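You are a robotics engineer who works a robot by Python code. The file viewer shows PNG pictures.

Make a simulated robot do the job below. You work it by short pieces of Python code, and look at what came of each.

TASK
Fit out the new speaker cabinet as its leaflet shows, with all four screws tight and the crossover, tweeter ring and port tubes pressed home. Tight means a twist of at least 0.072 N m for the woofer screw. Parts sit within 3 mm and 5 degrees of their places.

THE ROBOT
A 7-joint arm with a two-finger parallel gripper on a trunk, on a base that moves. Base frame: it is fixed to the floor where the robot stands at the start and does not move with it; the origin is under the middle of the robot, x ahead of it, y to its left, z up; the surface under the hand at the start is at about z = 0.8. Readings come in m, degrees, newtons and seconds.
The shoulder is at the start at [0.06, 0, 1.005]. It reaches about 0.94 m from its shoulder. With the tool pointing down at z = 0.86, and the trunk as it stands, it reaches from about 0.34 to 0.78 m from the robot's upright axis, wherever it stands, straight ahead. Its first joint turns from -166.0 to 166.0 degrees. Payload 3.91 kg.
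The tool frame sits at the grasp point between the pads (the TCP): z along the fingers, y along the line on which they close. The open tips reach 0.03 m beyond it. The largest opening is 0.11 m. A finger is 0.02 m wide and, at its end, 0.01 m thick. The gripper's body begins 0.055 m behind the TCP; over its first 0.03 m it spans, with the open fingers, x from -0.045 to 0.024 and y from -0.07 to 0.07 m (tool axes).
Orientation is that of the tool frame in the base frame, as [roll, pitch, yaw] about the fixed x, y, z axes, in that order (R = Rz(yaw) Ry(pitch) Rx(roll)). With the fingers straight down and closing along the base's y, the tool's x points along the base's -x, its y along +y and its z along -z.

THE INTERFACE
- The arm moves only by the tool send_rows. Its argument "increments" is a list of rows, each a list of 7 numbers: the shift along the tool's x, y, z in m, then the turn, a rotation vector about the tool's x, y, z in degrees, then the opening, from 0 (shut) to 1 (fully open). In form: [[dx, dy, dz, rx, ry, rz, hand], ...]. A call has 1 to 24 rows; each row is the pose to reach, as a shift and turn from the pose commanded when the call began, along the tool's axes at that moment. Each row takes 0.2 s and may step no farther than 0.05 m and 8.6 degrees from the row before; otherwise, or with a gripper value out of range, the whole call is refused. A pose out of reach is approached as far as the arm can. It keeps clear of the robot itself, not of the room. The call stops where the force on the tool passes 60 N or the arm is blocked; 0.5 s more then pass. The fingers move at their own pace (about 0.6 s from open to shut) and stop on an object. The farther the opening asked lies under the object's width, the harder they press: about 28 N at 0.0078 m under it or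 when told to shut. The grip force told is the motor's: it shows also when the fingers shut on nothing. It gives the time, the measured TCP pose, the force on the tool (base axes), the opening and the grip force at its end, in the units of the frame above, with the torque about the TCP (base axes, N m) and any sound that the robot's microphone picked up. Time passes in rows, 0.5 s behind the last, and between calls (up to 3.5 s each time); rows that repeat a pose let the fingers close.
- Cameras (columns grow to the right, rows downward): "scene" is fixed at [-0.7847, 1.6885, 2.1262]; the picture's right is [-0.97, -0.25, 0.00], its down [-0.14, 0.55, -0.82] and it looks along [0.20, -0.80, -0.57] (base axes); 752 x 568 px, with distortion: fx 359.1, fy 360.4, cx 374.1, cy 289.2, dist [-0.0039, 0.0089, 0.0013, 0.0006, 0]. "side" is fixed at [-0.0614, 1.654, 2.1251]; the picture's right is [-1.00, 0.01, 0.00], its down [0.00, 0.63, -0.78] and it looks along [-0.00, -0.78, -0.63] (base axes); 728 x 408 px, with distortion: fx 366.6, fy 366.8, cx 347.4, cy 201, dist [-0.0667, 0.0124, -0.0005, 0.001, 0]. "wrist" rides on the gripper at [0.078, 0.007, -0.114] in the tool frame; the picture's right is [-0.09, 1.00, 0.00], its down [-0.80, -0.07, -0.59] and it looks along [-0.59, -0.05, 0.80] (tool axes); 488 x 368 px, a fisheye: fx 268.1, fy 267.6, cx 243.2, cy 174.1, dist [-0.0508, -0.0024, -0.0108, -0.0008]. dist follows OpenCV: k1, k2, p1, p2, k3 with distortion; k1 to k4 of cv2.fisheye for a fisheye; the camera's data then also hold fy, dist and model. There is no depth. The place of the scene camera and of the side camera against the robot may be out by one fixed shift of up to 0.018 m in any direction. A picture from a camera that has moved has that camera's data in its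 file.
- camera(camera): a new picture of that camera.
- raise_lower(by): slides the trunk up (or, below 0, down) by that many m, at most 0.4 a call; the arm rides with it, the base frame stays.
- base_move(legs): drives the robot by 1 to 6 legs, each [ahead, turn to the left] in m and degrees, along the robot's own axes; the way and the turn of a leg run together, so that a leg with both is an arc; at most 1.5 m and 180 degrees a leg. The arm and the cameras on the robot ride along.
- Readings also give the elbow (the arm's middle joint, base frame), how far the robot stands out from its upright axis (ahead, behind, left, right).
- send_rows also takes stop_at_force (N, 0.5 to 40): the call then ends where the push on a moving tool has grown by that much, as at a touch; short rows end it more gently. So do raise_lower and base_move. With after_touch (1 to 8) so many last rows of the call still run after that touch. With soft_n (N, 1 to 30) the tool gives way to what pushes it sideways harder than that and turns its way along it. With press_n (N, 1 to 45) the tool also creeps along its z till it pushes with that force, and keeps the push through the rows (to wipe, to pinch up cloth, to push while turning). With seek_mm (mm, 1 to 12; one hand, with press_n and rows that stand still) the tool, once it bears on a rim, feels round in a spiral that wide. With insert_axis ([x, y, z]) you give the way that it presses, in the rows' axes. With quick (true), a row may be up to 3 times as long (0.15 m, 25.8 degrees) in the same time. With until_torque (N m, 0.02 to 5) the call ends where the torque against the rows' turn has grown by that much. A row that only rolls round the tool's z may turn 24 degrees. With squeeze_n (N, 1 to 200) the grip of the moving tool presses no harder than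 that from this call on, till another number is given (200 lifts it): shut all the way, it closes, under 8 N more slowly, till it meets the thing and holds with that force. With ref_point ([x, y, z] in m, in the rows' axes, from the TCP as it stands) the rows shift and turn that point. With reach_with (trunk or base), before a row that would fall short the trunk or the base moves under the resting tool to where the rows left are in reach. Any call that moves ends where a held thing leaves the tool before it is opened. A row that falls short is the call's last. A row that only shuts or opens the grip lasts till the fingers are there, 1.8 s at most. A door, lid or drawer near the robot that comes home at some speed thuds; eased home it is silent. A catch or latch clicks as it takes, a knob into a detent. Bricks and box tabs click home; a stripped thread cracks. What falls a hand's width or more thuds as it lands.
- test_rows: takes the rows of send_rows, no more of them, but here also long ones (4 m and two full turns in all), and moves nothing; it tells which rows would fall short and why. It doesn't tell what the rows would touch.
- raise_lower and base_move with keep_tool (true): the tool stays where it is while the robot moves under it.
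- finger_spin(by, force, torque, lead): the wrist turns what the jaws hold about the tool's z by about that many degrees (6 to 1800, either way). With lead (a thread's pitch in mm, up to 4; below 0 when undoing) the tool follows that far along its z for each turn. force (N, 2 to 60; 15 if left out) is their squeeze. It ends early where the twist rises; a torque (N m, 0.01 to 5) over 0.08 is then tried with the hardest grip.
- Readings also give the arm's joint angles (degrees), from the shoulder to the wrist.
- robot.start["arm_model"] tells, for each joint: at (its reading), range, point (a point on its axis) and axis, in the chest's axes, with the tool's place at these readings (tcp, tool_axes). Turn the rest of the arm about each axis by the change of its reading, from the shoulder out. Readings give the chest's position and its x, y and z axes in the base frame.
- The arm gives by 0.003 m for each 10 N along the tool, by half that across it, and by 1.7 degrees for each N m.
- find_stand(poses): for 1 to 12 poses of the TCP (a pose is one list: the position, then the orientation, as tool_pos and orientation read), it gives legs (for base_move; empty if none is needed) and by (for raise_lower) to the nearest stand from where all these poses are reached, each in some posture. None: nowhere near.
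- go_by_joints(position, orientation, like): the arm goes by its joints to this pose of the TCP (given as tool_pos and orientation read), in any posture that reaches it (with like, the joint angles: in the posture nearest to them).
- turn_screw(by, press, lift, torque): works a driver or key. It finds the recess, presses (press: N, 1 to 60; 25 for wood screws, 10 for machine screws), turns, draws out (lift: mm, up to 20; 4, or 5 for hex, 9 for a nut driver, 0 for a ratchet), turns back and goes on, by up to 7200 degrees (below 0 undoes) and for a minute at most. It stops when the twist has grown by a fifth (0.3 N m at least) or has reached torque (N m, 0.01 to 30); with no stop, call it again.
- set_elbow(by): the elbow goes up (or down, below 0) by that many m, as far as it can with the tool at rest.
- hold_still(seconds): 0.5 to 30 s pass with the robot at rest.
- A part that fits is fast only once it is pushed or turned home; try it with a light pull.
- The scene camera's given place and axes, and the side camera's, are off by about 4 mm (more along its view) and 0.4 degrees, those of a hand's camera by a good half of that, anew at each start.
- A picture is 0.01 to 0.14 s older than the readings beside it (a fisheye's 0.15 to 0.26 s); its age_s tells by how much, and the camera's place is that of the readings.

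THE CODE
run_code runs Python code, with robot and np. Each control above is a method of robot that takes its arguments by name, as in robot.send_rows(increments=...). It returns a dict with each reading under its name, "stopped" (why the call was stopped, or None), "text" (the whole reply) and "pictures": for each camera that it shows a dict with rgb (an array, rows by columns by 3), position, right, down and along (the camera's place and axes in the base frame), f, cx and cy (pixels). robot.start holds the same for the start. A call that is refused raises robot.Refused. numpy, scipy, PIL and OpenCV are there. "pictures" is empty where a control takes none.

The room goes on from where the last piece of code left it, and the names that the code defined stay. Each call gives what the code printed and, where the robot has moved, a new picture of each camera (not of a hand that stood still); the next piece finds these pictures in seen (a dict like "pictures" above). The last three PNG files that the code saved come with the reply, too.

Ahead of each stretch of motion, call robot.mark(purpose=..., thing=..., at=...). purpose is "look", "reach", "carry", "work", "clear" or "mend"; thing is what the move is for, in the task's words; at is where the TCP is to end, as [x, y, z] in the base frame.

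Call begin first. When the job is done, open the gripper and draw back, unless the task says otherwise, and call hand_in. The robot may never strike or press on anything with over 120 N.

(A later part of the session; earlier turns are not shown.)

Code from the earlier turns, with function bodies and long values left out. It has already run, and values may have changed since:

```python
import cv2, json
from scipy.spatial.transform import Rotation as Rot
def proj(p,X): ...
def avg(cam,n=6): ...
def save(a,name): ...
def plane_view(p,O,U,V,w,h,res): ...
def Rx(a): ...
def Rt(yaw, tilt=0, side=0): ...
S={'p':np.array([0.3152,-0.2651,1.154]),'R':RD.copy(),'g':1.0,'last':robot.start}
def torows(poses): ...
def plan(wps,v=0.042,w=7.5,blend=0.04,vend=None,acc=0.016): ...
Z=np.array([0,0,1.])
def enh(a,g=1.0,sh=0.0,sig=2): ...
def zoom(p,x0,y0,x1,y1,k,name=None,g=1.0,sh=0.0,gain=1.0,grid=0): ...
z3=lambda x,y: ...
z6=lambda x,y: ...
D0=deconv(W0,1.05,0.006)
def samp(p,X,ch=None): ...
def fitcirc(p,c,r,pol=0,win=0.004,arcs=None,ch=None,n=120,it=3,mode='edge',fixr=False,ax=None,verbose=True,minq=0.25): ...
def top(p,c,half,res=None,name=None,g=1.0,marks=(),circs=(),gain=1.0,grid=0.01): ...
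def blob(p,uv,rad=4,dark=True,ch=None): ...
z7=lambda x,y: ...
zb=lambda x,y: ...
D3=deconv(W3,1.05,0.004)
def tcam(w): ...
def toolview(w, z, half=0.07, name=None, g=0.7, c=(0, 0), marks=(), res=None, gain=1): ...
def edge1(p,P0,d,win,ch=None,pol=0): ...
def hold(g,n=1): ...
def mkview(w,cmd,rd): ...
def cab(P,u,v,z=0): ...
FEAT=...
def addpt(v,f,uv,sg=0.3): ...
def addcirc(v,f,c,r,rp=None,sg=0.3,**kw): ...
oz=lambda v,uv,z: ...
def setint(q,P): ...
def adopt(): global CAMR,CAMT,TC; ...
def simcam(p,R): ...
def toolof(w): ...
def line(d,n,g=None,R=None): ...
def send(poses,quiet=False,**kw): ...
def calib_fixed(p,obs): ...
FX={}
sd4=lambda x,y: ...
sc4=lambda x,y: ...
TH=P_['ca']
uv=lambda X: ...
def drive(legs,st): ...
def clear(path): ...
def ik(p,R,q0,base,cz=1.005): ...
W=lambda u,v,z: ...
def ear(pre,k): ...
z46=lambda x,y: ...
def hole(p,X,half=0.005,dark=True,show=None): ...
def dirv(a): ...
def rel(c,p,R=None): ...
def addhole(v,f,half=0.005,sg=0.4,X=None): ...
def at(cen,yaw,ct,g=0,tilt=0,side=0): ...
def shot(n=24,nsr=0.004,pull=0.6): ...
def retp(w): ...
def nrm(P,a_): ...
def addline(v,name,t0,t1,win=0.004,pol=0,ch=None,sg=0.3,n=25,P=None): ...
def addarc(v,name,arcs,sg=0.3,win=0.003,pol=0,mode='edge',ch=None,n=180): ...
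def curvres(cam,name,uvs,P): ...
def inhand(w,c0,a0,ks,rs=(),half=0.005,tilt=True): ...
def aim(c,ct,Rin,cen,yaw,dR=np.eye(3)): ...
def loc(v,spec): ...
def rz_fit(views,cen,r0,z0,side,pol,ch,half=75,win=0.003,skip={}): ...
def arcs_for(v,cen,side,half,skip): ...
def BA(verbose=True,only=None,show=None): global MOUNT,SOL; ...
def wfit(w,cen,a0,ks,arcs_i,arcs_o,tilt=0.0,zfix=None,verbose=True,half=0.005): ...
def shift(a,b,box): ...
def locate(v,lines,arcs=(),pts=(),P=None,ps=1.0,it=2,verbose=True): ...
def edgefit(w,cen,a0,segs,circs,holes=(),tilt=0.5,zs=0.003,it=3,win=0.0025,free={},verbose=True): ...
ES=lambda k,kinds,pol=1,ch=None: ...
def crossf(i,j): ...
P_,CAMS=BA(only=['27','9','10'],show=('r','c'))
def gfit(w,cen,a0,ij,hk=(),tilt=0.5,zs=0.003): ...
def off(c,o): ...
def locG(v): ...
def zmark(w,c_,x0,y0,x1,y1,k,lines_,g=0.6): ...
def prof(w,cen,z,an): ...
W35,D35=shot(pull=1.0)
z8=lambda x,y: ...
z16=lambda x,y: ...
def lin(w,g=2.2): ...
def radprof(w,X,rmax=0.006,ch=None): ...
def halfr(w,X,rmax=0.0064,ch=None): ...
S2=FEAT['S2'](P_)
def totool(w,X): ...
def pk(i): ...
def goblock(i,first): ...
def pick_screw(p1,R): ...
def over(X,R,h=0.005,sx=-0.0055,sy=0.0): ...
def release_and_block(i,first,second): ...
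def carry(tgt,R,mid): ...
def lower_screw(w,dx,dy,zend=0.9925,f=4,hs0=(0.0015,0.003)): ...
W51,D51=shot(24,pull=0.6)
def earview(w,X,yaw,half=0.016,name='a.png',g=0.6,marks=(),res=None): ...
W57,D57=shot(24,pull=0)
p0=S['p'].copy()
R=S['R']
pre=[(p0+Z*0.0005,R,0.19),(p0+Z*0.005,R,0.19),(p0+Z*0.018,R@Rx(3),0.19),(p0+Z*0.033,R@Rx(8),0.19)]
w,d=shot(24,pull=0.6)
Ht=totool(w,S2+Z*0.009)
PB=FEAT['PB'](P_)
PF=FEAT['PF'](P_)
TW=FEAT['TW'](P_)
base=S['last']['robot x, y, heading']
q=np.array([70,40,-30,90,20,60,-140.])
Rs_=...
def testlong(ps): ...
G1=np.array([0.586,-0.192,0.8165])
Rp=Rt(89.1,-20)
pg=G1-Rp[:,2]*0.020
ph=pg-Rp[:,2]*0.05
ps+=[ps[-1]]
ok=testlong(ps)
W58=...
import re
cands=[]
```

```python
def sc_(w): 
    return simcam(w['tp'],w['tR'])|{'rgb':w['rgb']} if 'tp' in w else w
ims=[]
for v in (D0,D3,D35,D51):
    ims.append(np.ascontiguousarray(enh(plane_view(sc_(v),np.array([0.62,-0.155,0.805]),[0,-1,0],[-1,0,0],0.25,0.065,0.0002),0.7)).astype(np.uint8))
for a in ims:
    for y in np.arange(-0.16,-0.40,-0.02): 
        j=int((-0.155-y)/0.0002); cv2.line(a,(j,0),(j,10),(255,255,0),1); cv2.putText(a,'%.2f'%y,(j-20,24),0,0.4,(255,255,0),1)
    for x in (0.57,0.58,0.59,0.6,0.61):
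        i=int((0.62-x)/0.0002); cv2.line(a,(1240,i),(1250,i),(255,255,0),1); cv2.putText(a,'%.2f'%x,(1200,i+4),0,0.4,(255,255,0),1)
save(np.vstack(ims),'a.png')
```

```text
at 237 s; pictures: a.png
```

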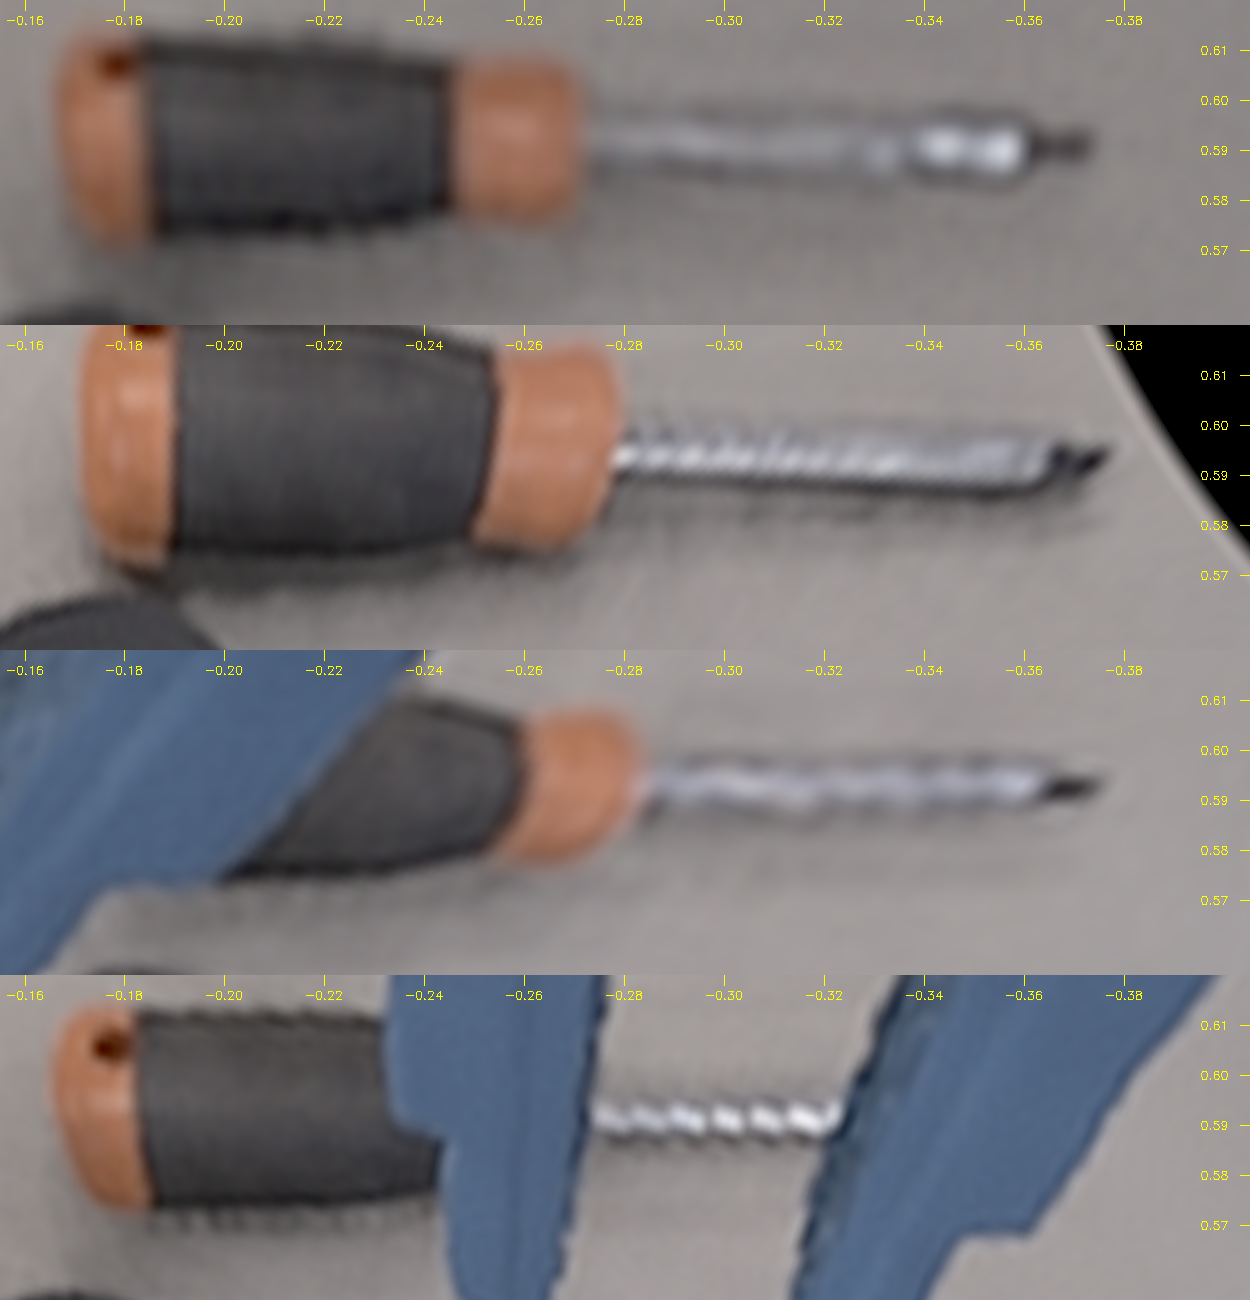

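```python
G1=np.array([0.5847,-0.198,0.8170]); dD=np.array([0.033,-1,-0.0524]); dD/=np.linalg.norm(dD); LD=0.2045
Rp=Rt(91.9,-20)
pg=G1-Rp[:,2]*0.0195
dp=pg-W58['tp']; pc=S['p']+dp
ps=plan([(pc-Rp[:,2]*0.02,Rp,0.45),(pc,Rp,0.42)],vend=0.005)
ps+=[ps[-1]]+[(pc,Rp,0)]*2
robot.mark(purpose='reach',thing='screwdriver',at=pg.tolist())
r=send(ps)
W59,D59=shot(24,pull=0.7)
save(D59['rgb'],'a.png')
top(D59,(0.586,-0.215,0.8165),0.06,name='b.png',g=0.7,grid=0.01,marks=[G1,G1+dD*0.05]);
```

```text
time_s: 239.2 | tool_pos: [0.5838, -0.1902, 0.835] | orientation: [179.9, -20.0, -87.9] | force: [0.4, 0.5, 0.1] | mean force: [0.39, 0.17, 0.16] | torque: [0.06, -0.01, 0.02] | opening: 0.0324 | finger_force: 27.7 | joint angles: [72.0, 41.4, -38.2, 110.6, 13.3, 26.5, -125.9] | joints allow a turn about the tool's z of: [340.0, -100.0] | robot x, y, heading: [0.131, 0.0062, 78.3]
  cmd [ 0.5848 -0.1907  0.8355] err [-1.0374  0.5069 -0.5199]
pose [ 0.5843 -0.1915  0.836 ] [179.98 -20.04 -87.94] meas-cmd [-0.5459 -0.7727  0.4704] [-0.04  0.02  0.15]
at 239 s; pictures: scene, wrist, side, a.png, b.png
```

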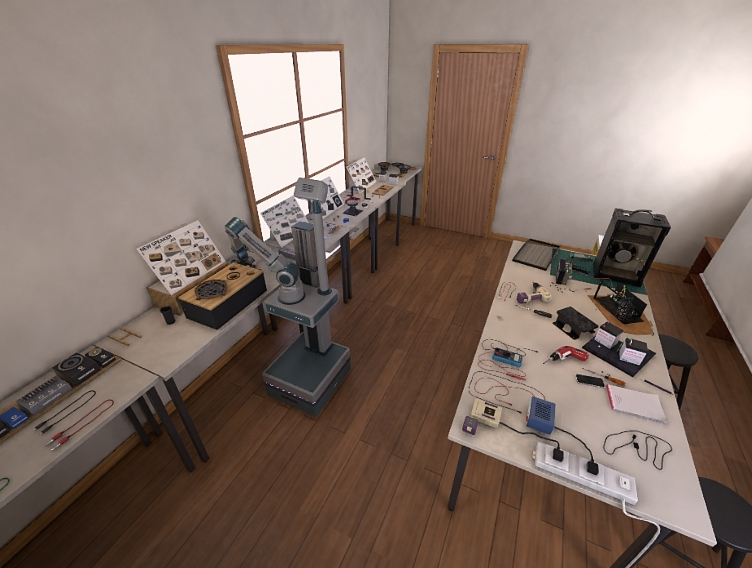

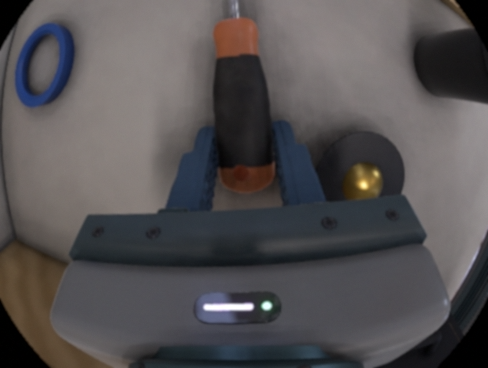

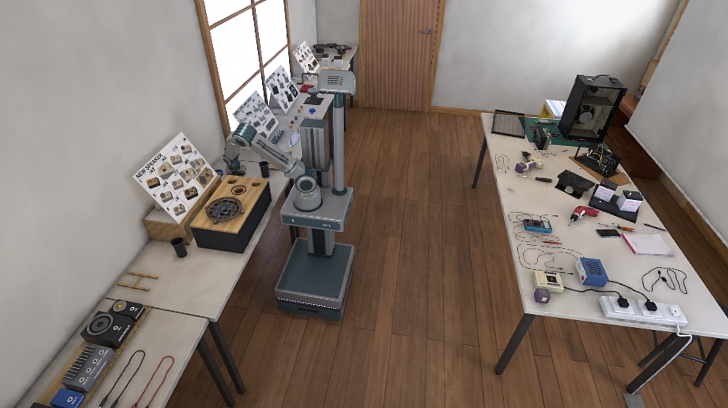

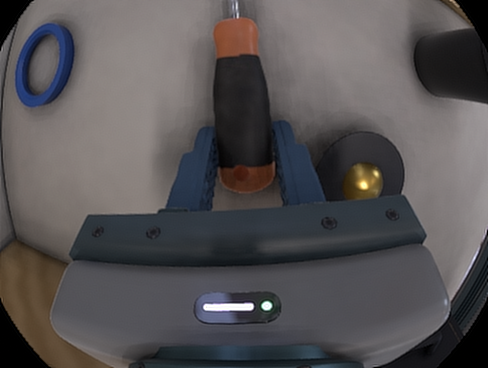

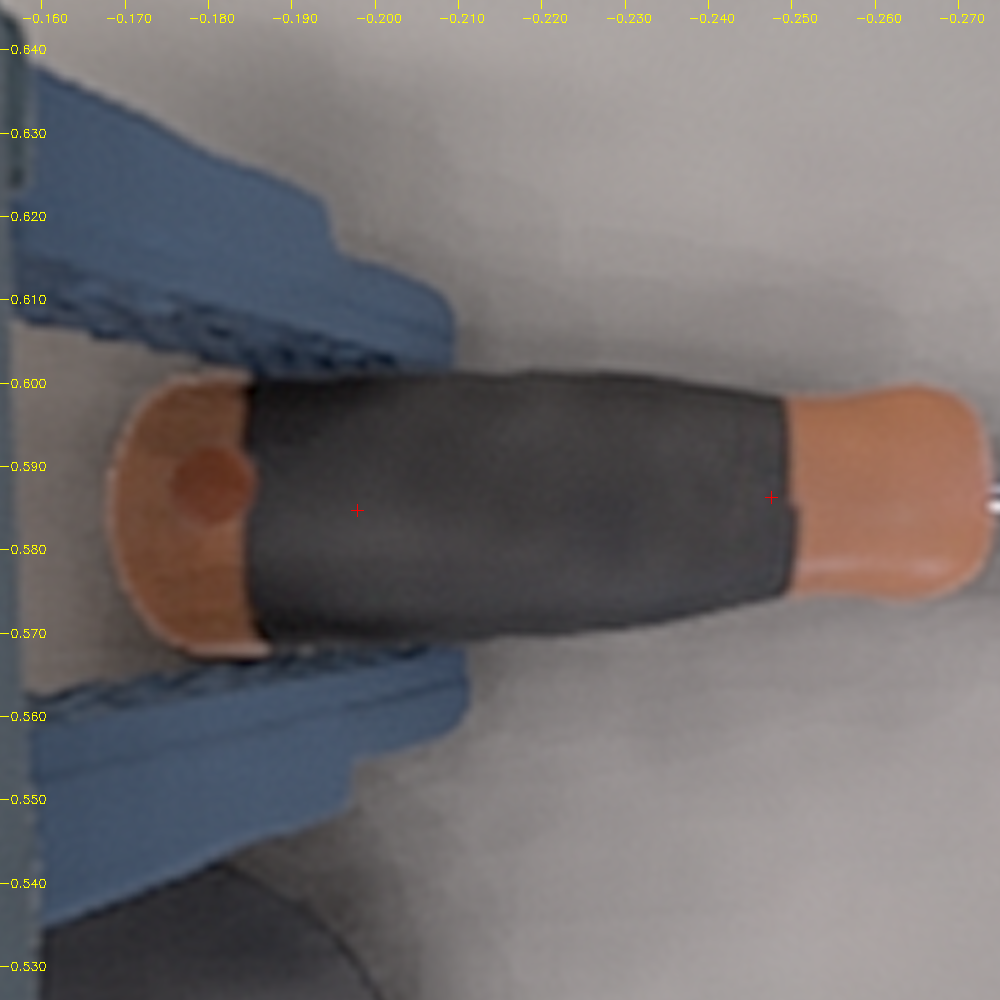

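```python
Gt=(G1-W59['tp'])@W59['tR']; dt=dD@W59['tR']; dt[1]=0; dt/=np.linalg.norm(dt); Gt[1]=0
PICK=(W59['tp'].copy(),W59['tR'].copy())
alpha=np.degrees(np.arctan2(dt[0],dt[2])); print(Gt,dt,alpha)
tipT=Gt+dt*(LD-0.029)
YH=TH+75; h_=dirv(YH)
lean=1.2  # top toward +h, so the tip direction leans to -h
Rs_=Rt(YH,alpha-lean); print(Rs_@dt,h_)
ax_=Rs_@dt
rimP=PB+h_*0.0055
def stand(ztip): 
    tip=rimP+ax_*((ztip-rimP[2])/ax_[2]); return tip-Rs_@tipT
pH=stand(0.968)
p0=S['p'].copy()
wps=[(p0+Z*0.05,S['R']),(p0+np.array([0,0.0,0.15]),Rt(90,-2)),((0.575,-0.16,1.10),Rt(78,35)),(pH+np.array([0.003,-0.07,0.025]),Rt(YH+3,alpha-8)),(pH+Z*0.012,Rs_),(pH,Rs_)]
ps=plan(wps); ps+=[ps[-1]]
for p,R,g in ps: 
    t=p+R@tipT; print(p.round(3),t.round(3),uv(t).round(3))
testlong(ps+[(stand(z),Rs_,0) for z in (0.92,0.87,0.81)])
```

```text
[-0.0004  0.      0.0201] [0.9202 0.     0.3914] 66.9594093378971
[-0.0091 -0.0189 -0.9998] [0.4341 0.9008 0.    ]
[ 0.584 -0.191  0.856] [ 0.591 -0.373  0.828] [ 0.65  -0.256]
[ 0.584 -0.191  0.891] [ 0.59  -0.372  0.855] [ 0.649 -0.255]
[ 0.584 -0.191  0.932] [ 0.588 -0.367  0.878] [ 0.646 -0.251]
[ 0.584 -0.19   0.97 ] [ 0.585 -0.358  0.894] [ 0.641 -0.243]
[ 0.583 -0.187  1.   ] [ 0.58  -0.344  0.903] [ 0.634 -0.23 ]
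[ 0.581 -0.181  1.022] [ 0.574 -0.325  0.907] [ 0.624 -0.213]
[ 0.58  -0.175  1.044] [ 0.568 -0.304  0.912] [ 0.615 -0.193]
[ 0.578 -0.17   1.065] [ 0.564 -0.28   0.919] [ 0.606 -0.171]
[ 0.576 -0.163  1.087] [ 0.56  -0.254  0.928] [ 0.597 -0.146]
[ 0.573 -0.148  1.108] [ 0.557 -0.22   0.94 ] [ 0.588 -0.112]
[ 0.568 -0.125  1.13 ] [ 0.554 -0.177  0.954] [ 0.578 -0.07 ]
[ 0.562 -0.1    1.151] [ 0.553 -0.131  0.97 ] [ 0.568 -0.026]
[ 0.558 -0.072  1.167] [ 0.554 -0.084  0.983] [0.559 0.021]
[ 0.555 -0.037  1.169] [ 0.556 -0.034  0.986] [0.553 0.07 ]
[ 0.553 -0.008  1.162] [0.559 0.003 0.979] [0.548 0.107]
[ 0.553 -0.     1.151] [0.559 0.013 0.968] [0.547 0.117]
[ 0.553 -0.     1.151] [0.559 0.013 0.968] [0.547 0.117]
20 rows every row is in reach
at 239 s; pictures: scene, wrist, side
```

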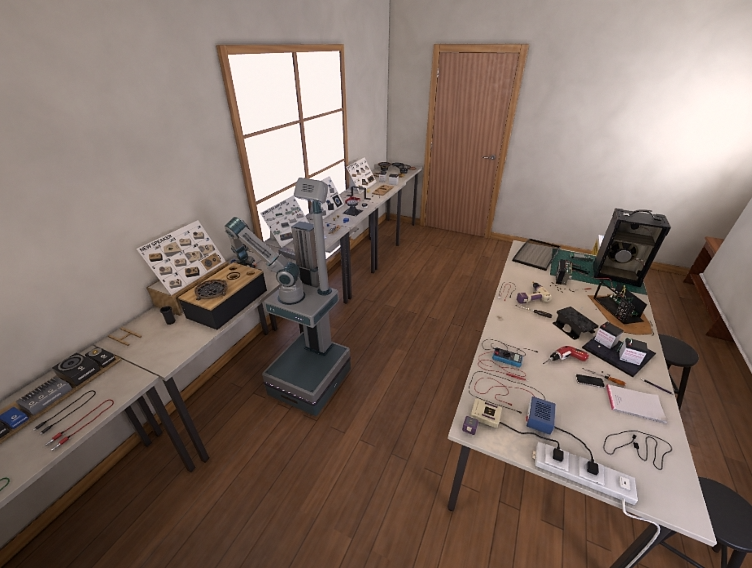

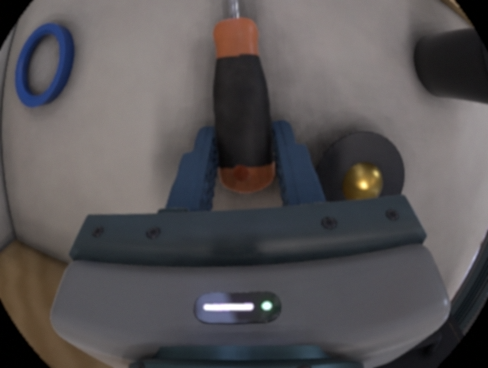

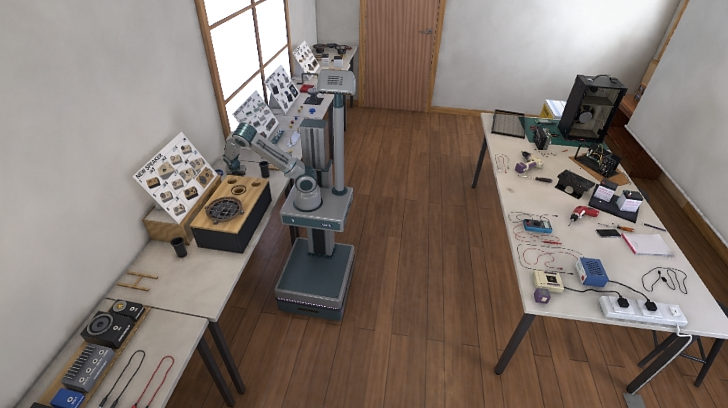

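```python
robot.mark(purpose='carry',thing='screwdriver',at=pH.tolist())
r=send(ps+[ps[-1]]); print(r['elbow'])
W60,D60=shot(24,pull=0.7)
# in-hand check: view on the plane through the driver's axis
def handview(w,name=None):
    q=tcam(w); O=Gt+dt*0.09-np.array([0,0.03,0])
    return np.ascontiguousarray(enh(plane_view(q,O,[0,1,0],-dt,0.06,0.13,0.00013),0.7)).astype(np.uint8)
save(np.hstack([handview(D59),handview(D60)]),'a.png')
sc=avg('scene',8); sd=avg('side',8)
tip=W60['tp']+W60['tR']@tipT; print(tip)
def fixz(cam,img,X,half=30,k=14,marks=()):
    c=dict(FX[cam]); c['rgb']=img['rgb']; u=proj(c,X)[0]; x0,y0=int(u[0]-half),int(u[1]-half)
    a=zoom(c,x0,y0,x0+2*half,y0+2*half,k,g=0.8); a=np.ascontiguousarray(a).astype(np.uint8)
    for M in marks:
        m=(proj(c,M)[0]-[x0,y0]+0.5)*k; cv2.circle(a,(int(m[0]),int(m[1])),3,(255,0,0),-1)
    return a
mk=[tip,PB,W60['tp']+W60['tR']@Gt]
save(np.hstack([fixz('scene',sc,tip+Z*0.07,k=11,marks=mk),fixz('side',sd,tip+Z*0.07,k=11,marks=mk)]),'b.png')
```

```text
time_s: 242.8 | tool_pos: [0.5527, 0.0023, 1.1521] | orientation: [179.0, 65.6, -116.6] | force: [-0.5, 0.1, -0.3] | mean force: [-0.12, 0.28, -0.92] | torque: [-0.01, 0.0, -0.02] | opening: 0.0327 | finger_force: 28.3 | joint angles: [90.2, 7.6, -25.4, 113.0, 66.2, 88.7, -121.9] | joints allow a turn about the tool's z of: [290.0, -50.0] | robot x, y, heading: [0.131, 0.0062, 78.3]
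  cmd [ 0.5529 -0.0003  1.1514] err [-0.1833  2.5829  0.735 ]
[0.219, 0.0343, 1.379]
pose [0.5533 0.0025 1.1515] [ 179.02   65.66 -116.59] meas-cmd [0.3979 2.7467 0.0868] [0.09 0.41 0.04]
[0.5584 0.0161 0.9681]
at 243 s; pictures: scene, wrist, side, a.png, b.png
```

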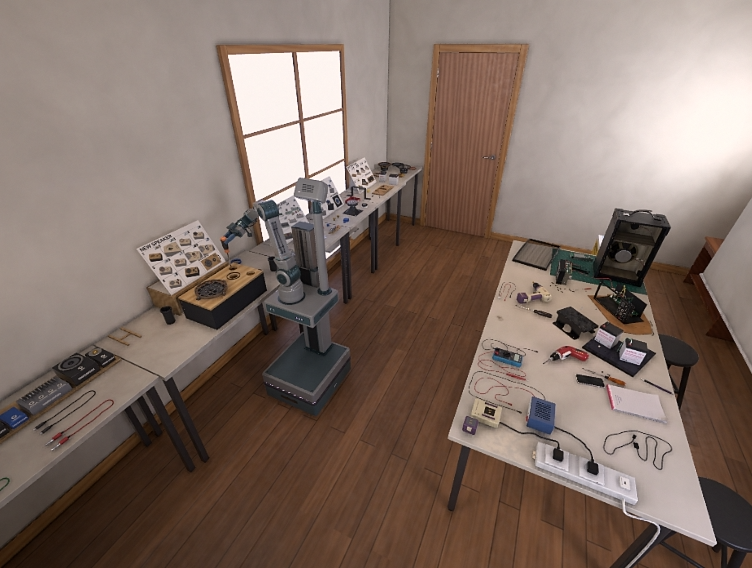

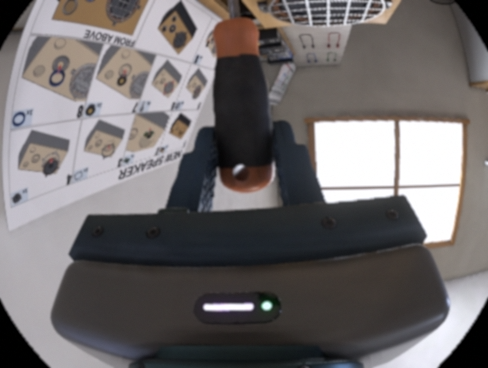

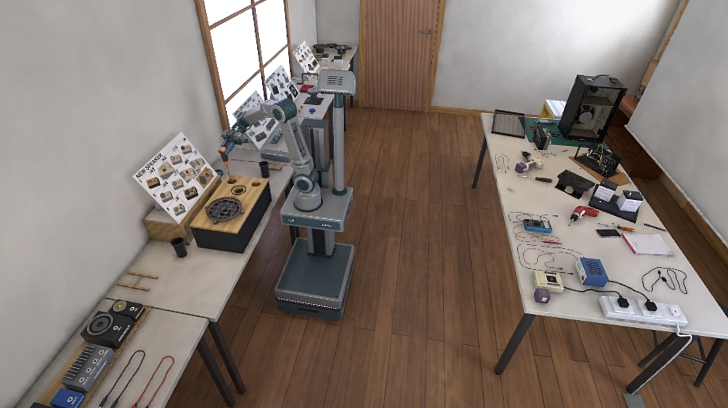

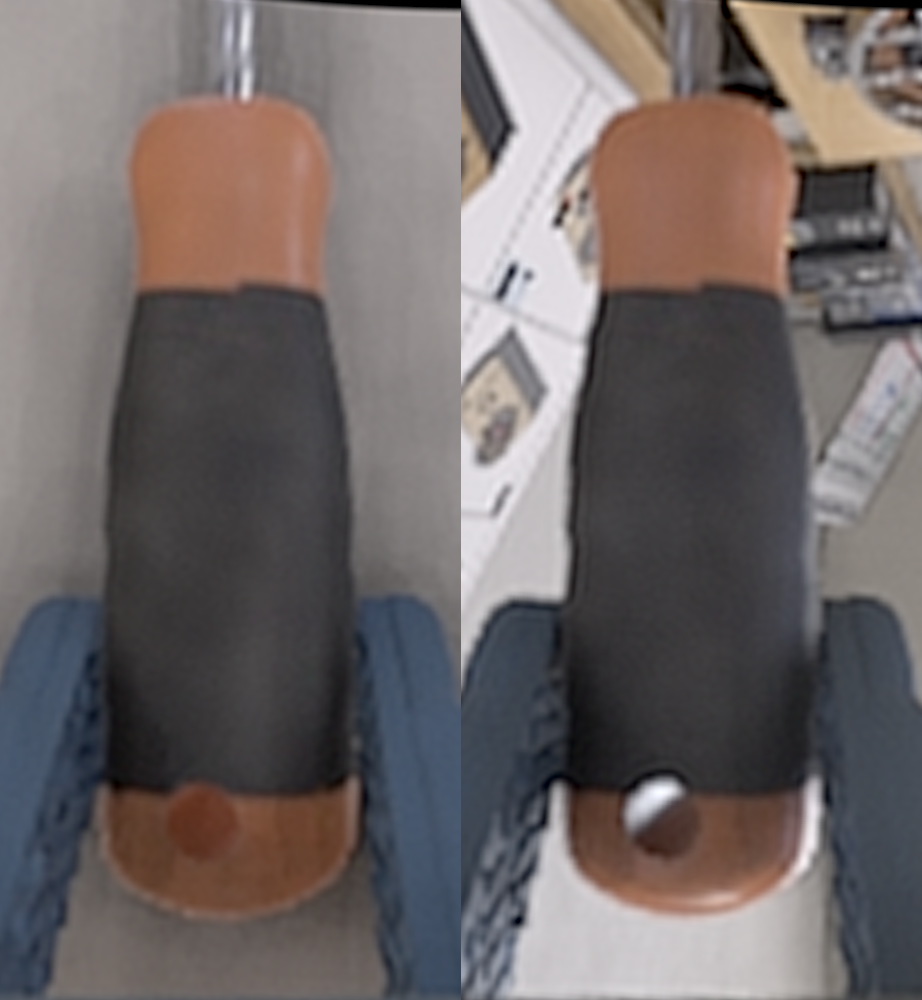

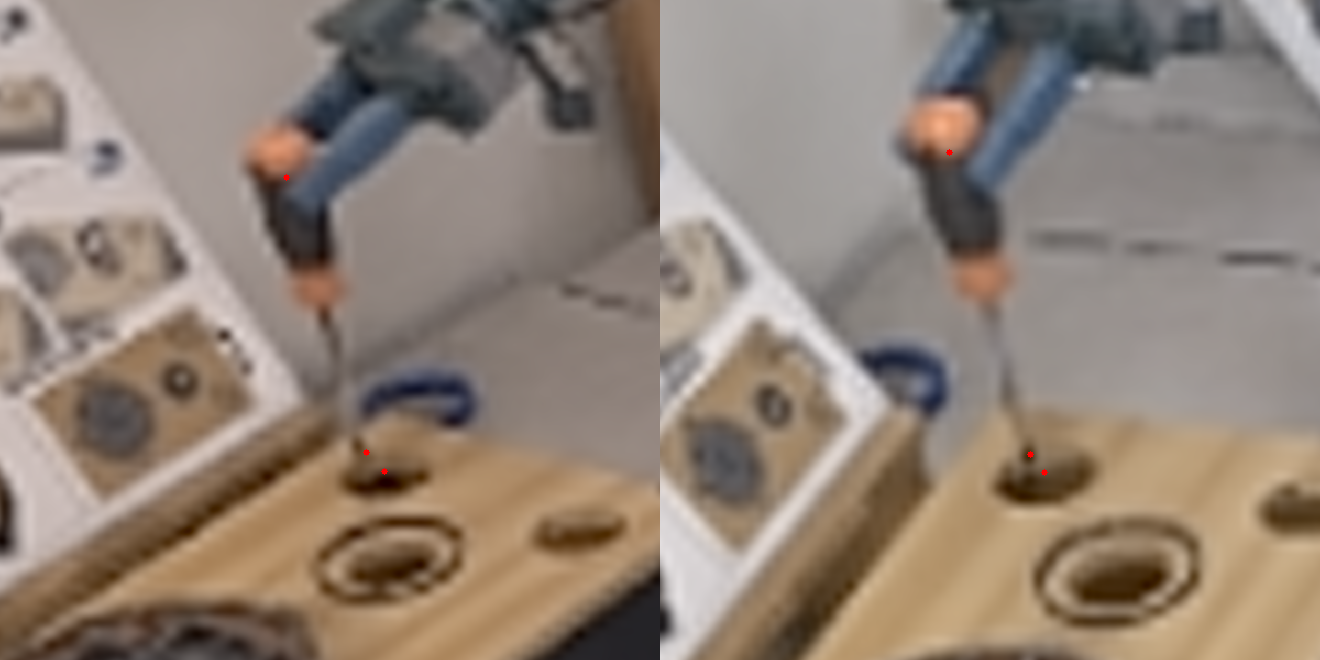

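```python
rimP=PB+h_*0.0045
oc=S['p']-W60['tp']
robot.mark(purpose='carry',thing='screwdriver',at=stand(0.812).tolist())
ps=plan([(stand(0.94)+oc,Rs_),(stand(0.862)+oc,Rs_)],v=0.03,vend=0.008)
r=send(ps)
zs=list(np.arange(0.857,0.826,-0.005))+list(np.arange(0.8245,0.800,-0.0016))
ps=[(stand(z)+oc,Rs_,0) for z in zs]; print(len(ps))
r=send(ps,stop_at_force=3.5)
W61,D61=shot(24,pull=0.7)
tip=W61['tp']+W61['tR']@tipT; print('tip',tip,tip-PB)
save(np.hstack([handview(D60),handview(D61)]),'a.png')
sc=avg('scene',8); sd=avg('side',8)
mk=[PB,W61['tp']+W61['tR']@Gt]
save(np.hstack([fixz('scene',sc,PB+Z*0.03,k=11,marks=mk),fixz('side',sd,PB+Z*0.03,k=11,marks=mk)]),'b.png')
```

```text
time_s: 244.2 | tool_pos: [0.5518, -0.005, 1.0455] | orientation: [179.9, 66.0, -115.7] | force: [1.2, -0.4, -1.2] | torque: [-0.01, -0.02, -0.03] | opening: 0.0327 | finger_force: 28.7 | joint angles: [92.1, 17.8, -25.8, 120.9, 70.0, 85.9, -139.7] | joints allow a turn about the tool's z of: [310.0, -30.0] | robot x, y, heading: [0.131, 0.0062, 78.3]
  cmd [ 0.5514 -0.004   1.0453] err [ 0.4342 -0.992   0.161 ]
23
time_s: 247.9 | tool_pos: [0.5518, -0.0058, 0.9985] | orientation: [179.9, 66.1, -115.7] | force: [0.2, 0.0, 1.2] | torque: [0.04, -0.02, 0.01] | opening: 0.0327 | finger_force: 27.9 | joint angles: [93.3, 23.3, -25.2, 123.2, 72.1, 84.9, -147.3] | joints allow a turn about the tool's z of: [320.0, -20.0] | robot x, y, heading: [0.131, 0.0062, 78.3] | stopped in row 16: the force on the tool changed by as much as was asked; the commanded pose now lies on the row's line, as far along as the tool got
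  cmd [ 0.5509 -0.0049  0.9985] err [ 0.8603 -0.908   0.0093]
pose [ 0.5518 -0.0058  0.9979] [-180.     66.08 -115.67] meas-cmd [ 0.8913 -0.8981 -0.5594] [ 0.29 -0.14  0.06]
tip [0.5587 0.0085 0.8147] [ 0.0019  0.0007 -0.1365]
at 248 s; pictures: scene, wrist, side, a.png, b.png
```

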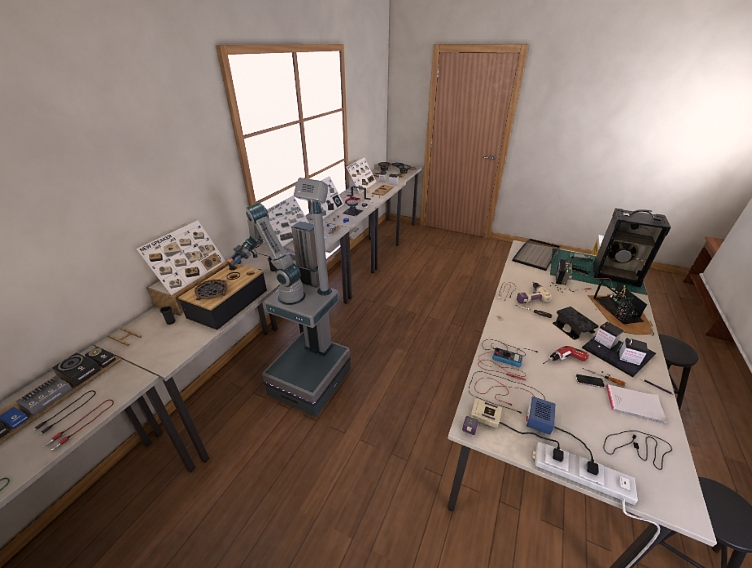

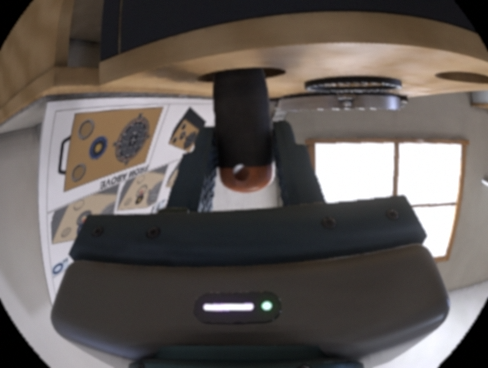

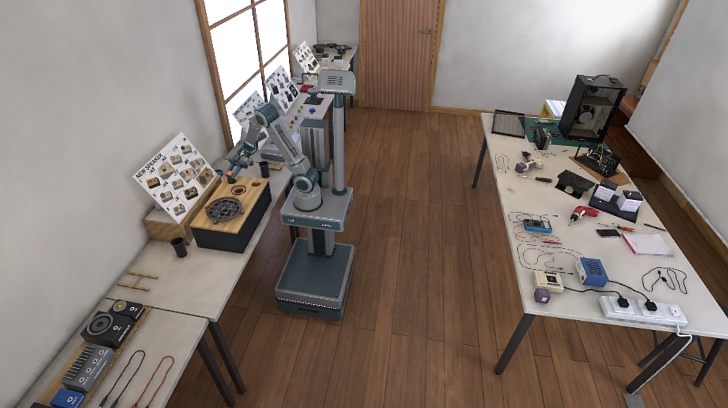

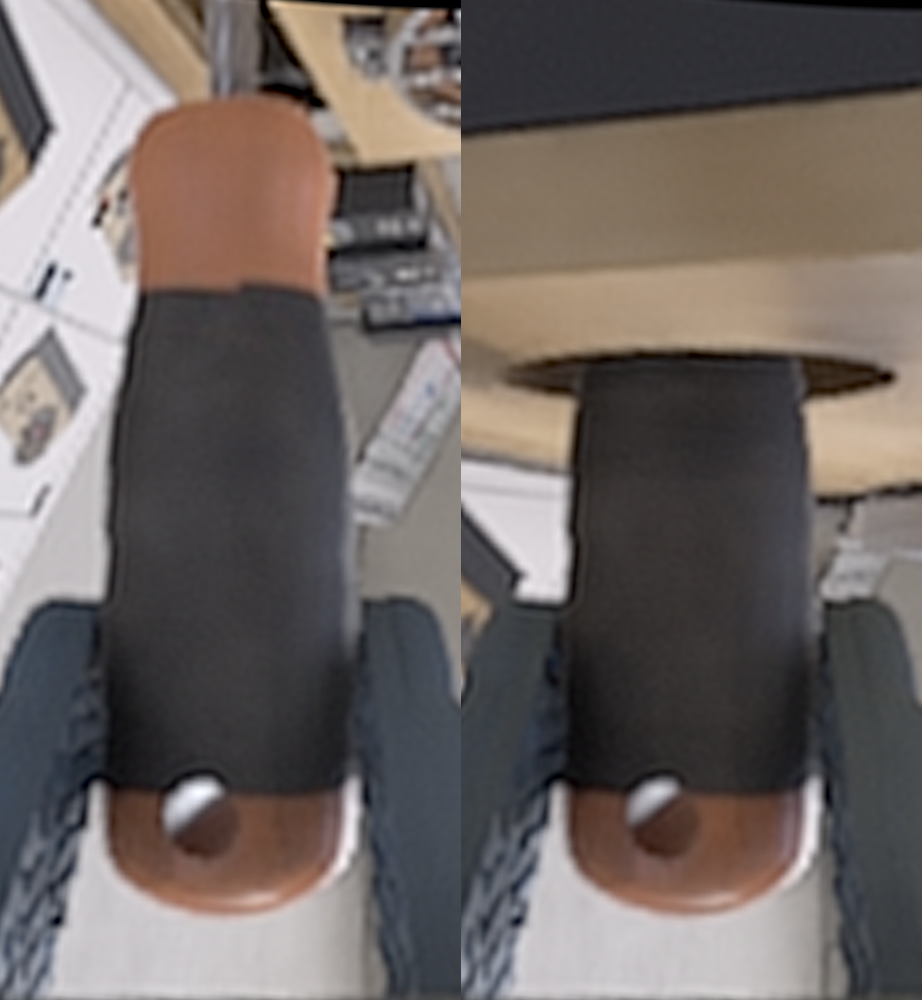

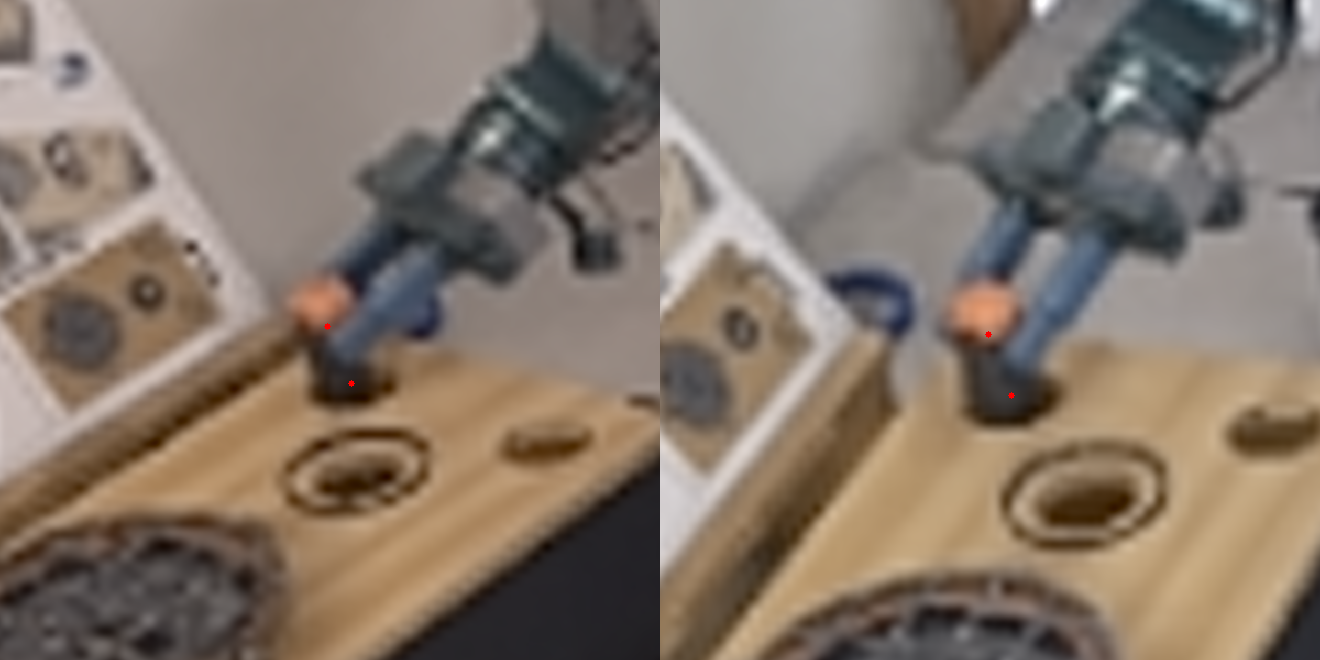

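```python
STAND=(W61['tp'].copy(),W61['tR'].copy()); TIP0=tip.copy()
oc=S['p']-W61['tp']; G0=W61['tp']+W61['tR']@Gt
ln=2.5
G2=TIP0+(0.990-TIP0[2])*(Z+h_*np.tan(np.radians(ln)))
print(G0,G2)
go=0.35
ps=[(S['p'].copy(),S['R'].copy(),go)]*2
n=11
for i in range(1,n+1):
    f=i/n; f=0.5*(f+ (1-np.cos(np.pi*f))/2)
    Rk=Rt(YH,66+(-ln-66)*f); s=0.020*(1-f)
    ps.append((G0*(1-f)+G2*f-Rk[:,2]*s+oc,Rk,go))
ps+=[ps[-1]]*2
print([round(np.degrees(Rot.from_matrix(ps[i][1].T@ps[i+1][1]).magnitude()),1) for i in range(len(ps)-1)])
if testlong(ps):
    robot.mark(purpose='reach',thing='screwdriver',at=G2.tolist())
    r=send(ps)
    W62,D62=shot(24,pull=0.6)
    save(D62['rgb'],'a.png')
    top(D62,PB,0.05,name='b.png',g=0.7,circs=[(PB,0.0244)],marks=[PB,TIP0+(PB[2]-TIP0[2])*(Z+h_*np.tan(np.radians(ln)))])
    toolview(D62,-0.013,0.04,'c.png',marks=[(0,0,-0.013)])
```

```text
[0.5598 0.0109 0.9901] [0.562  0.0154 0.99  ]
[np.float64(0.0), np.float64(3.7), np.float64(5.1), np.float64(6.3), np.float64(7.2), np.float64(7.8), np.float64(8.0), np.float64(7.8), np.float64(7.2), np.float64(6.3), np.float64(5.1), np.float64(3.8), np.float64(0.0), np.float64(0.0)]
15 rows every row is in reach
time_s: 251.3 | tool_pos: [0.5605, 0.0156, 0.9904] | orientation: [-179.8, -2.6, -115.7] | force: [0.4, 0.0, 0.7] | mean force: [0.16, -0.16, 0.42] | torque: [0.02, -0.03, 0.03] | opening: 0.0386 | finger_force: 0.0 | joint angles: [56.3, 14.4, -32.1, 113.1, 6.1, 55.3, -77.0] | joints allow a turn about the tool's z of: [300.0, -100.0] | robot x, y, heading: [0.131, 0.0062, 78.3]
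  cmd [0.5617 0.0156 0.9902] err [-1.249  -0.034   0.2322]
pose [0.5607 0.0149 0.9906] [-179.79   -2.58 -115.71] meas-cmd [-1.042  -0.69    0.4385] [-0.17 -0.15  0.03]
at 251 s; pictures: scene, wrist, side, a.png, b.png, c.png
```

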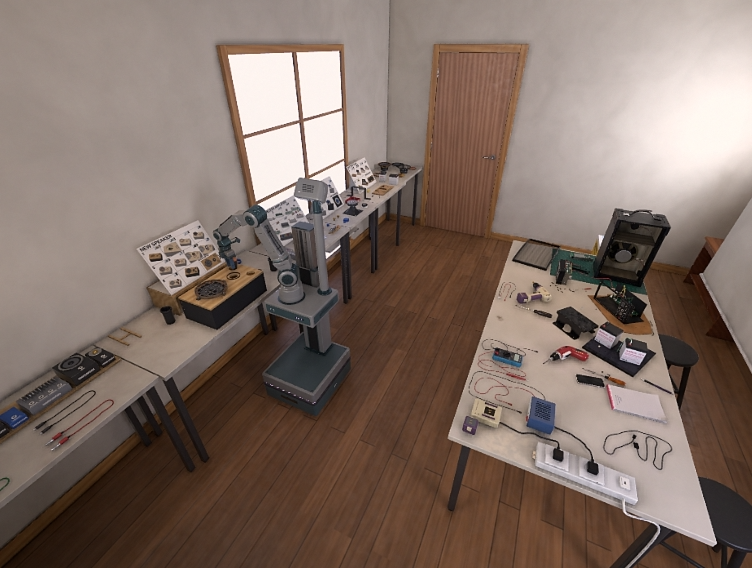

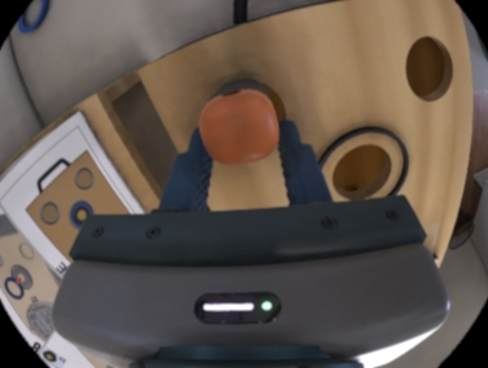

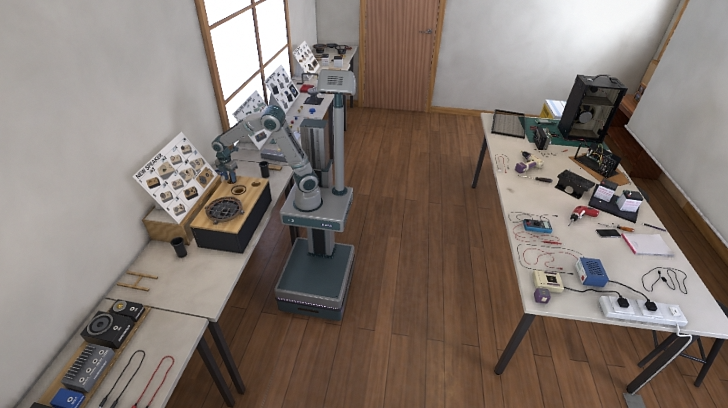

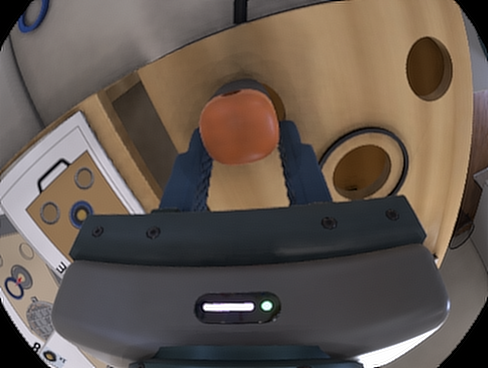

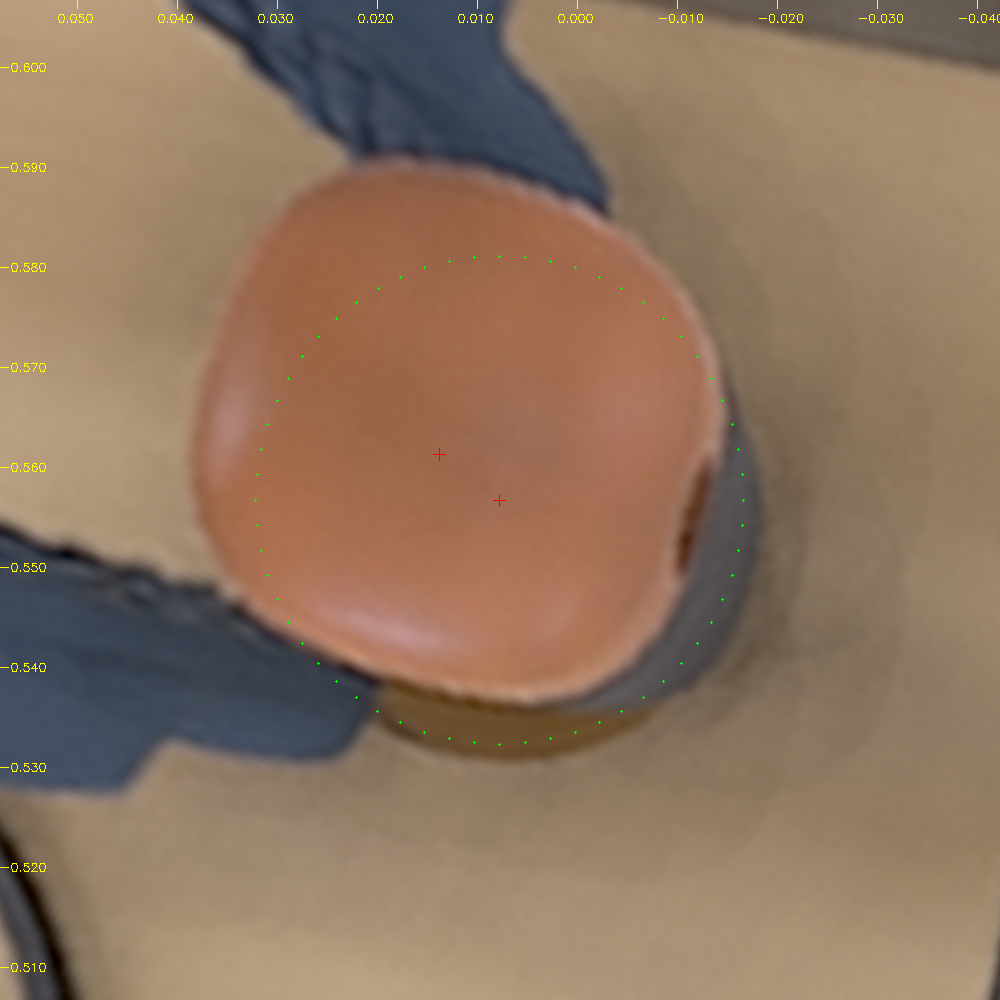

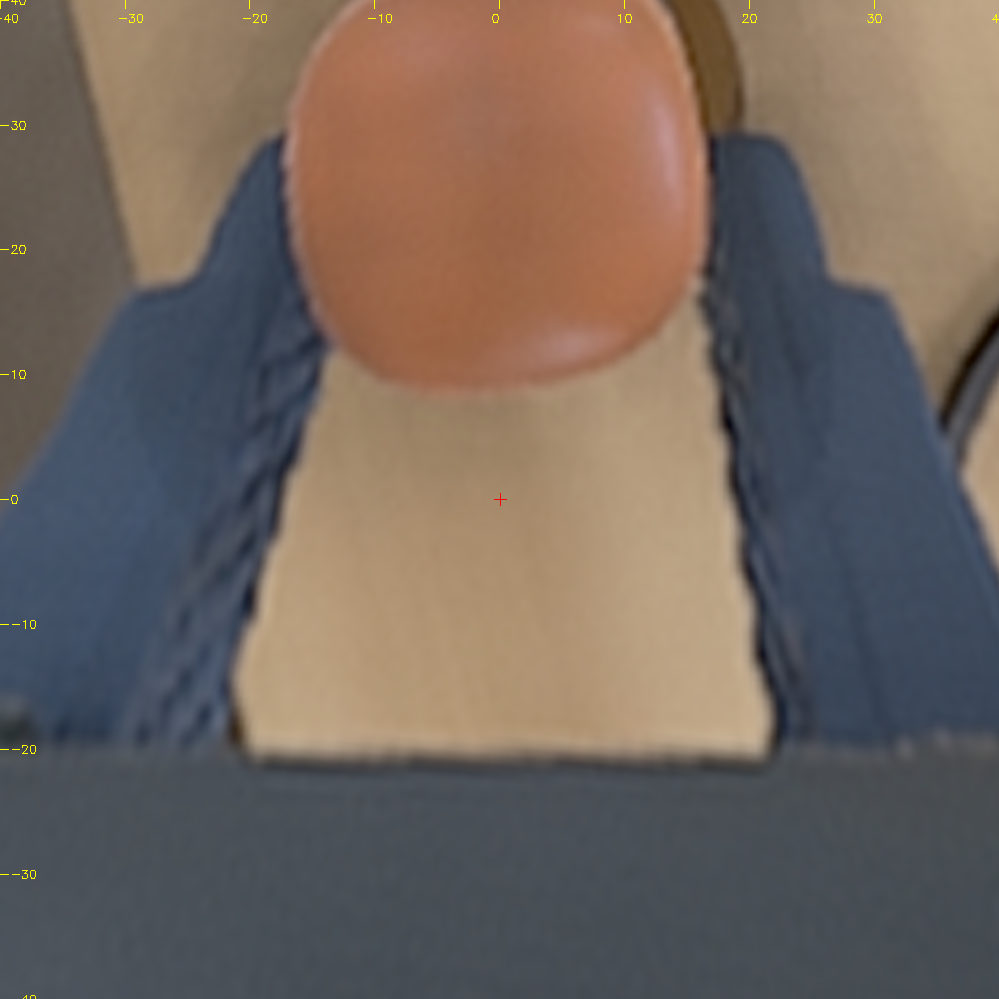

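```python
q=tcam(D59)
# profile from the first grip: half-width vs distance from butt
ss=np.arange(-0.002,0.106,0.002); prof=[]
butt=Gt-dt*0.0295
for s in ss:
    P0=butt+dt*s; ts=np.linspace(-0.019,0.019,381); v,_=samp(tcam(D60),P0+ts[:,None]*np.array([0,1,0.]))
    prof.append(v)
a=np.ascontiguousarray(enh(plane_view(q,butt+dt*0.11-np.array([0,0.025,0]),[0,1,0],-dt,0.05,0.12,0.00012),0.7)).astype(np.uint8)
for s in np.arange(0,0.11,0.01):
    i=int((0.11-s)/0.00012); cv2.line(a,(0,i),(416,i),(255,255,0),1); cv2.putText(a,'%d'%round(s*1000),(2,i-3),0,0.4,(255,255,0),1)
for y in (-0.015,-0.01,0,0.01,0.015):
    j=int((y+0.025)/0.00012); cv2.line(a,(j,0),(j,999),(0,255,255),1)
b=toolview(D62,-0.013,0.03,c=(0.028,0))
save(np.hstack([a[:1000],b[:1000]]),'a.png')
```

```text
Traceback (most recent call last):
  File "code115", line 15, in <module>
    save(np.hstack([a[:1000],b[:1000]]),'a.png')
         ~~~~~~~~~^^^^^^^^^^^^^^^^^^^^^
ValueError: all the input array dimensions except for the concatenation axis must match exactly, but along dimension 0, the array at index 0 has size 999 and the array at index 1 has size 1000
at 251 s; pictures: none, as the robot has not moved
```

```python
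save(np.hstack([a[:999],b[:999]]),'a.png')
```

```text
at 251 s; pictures: a.png
```

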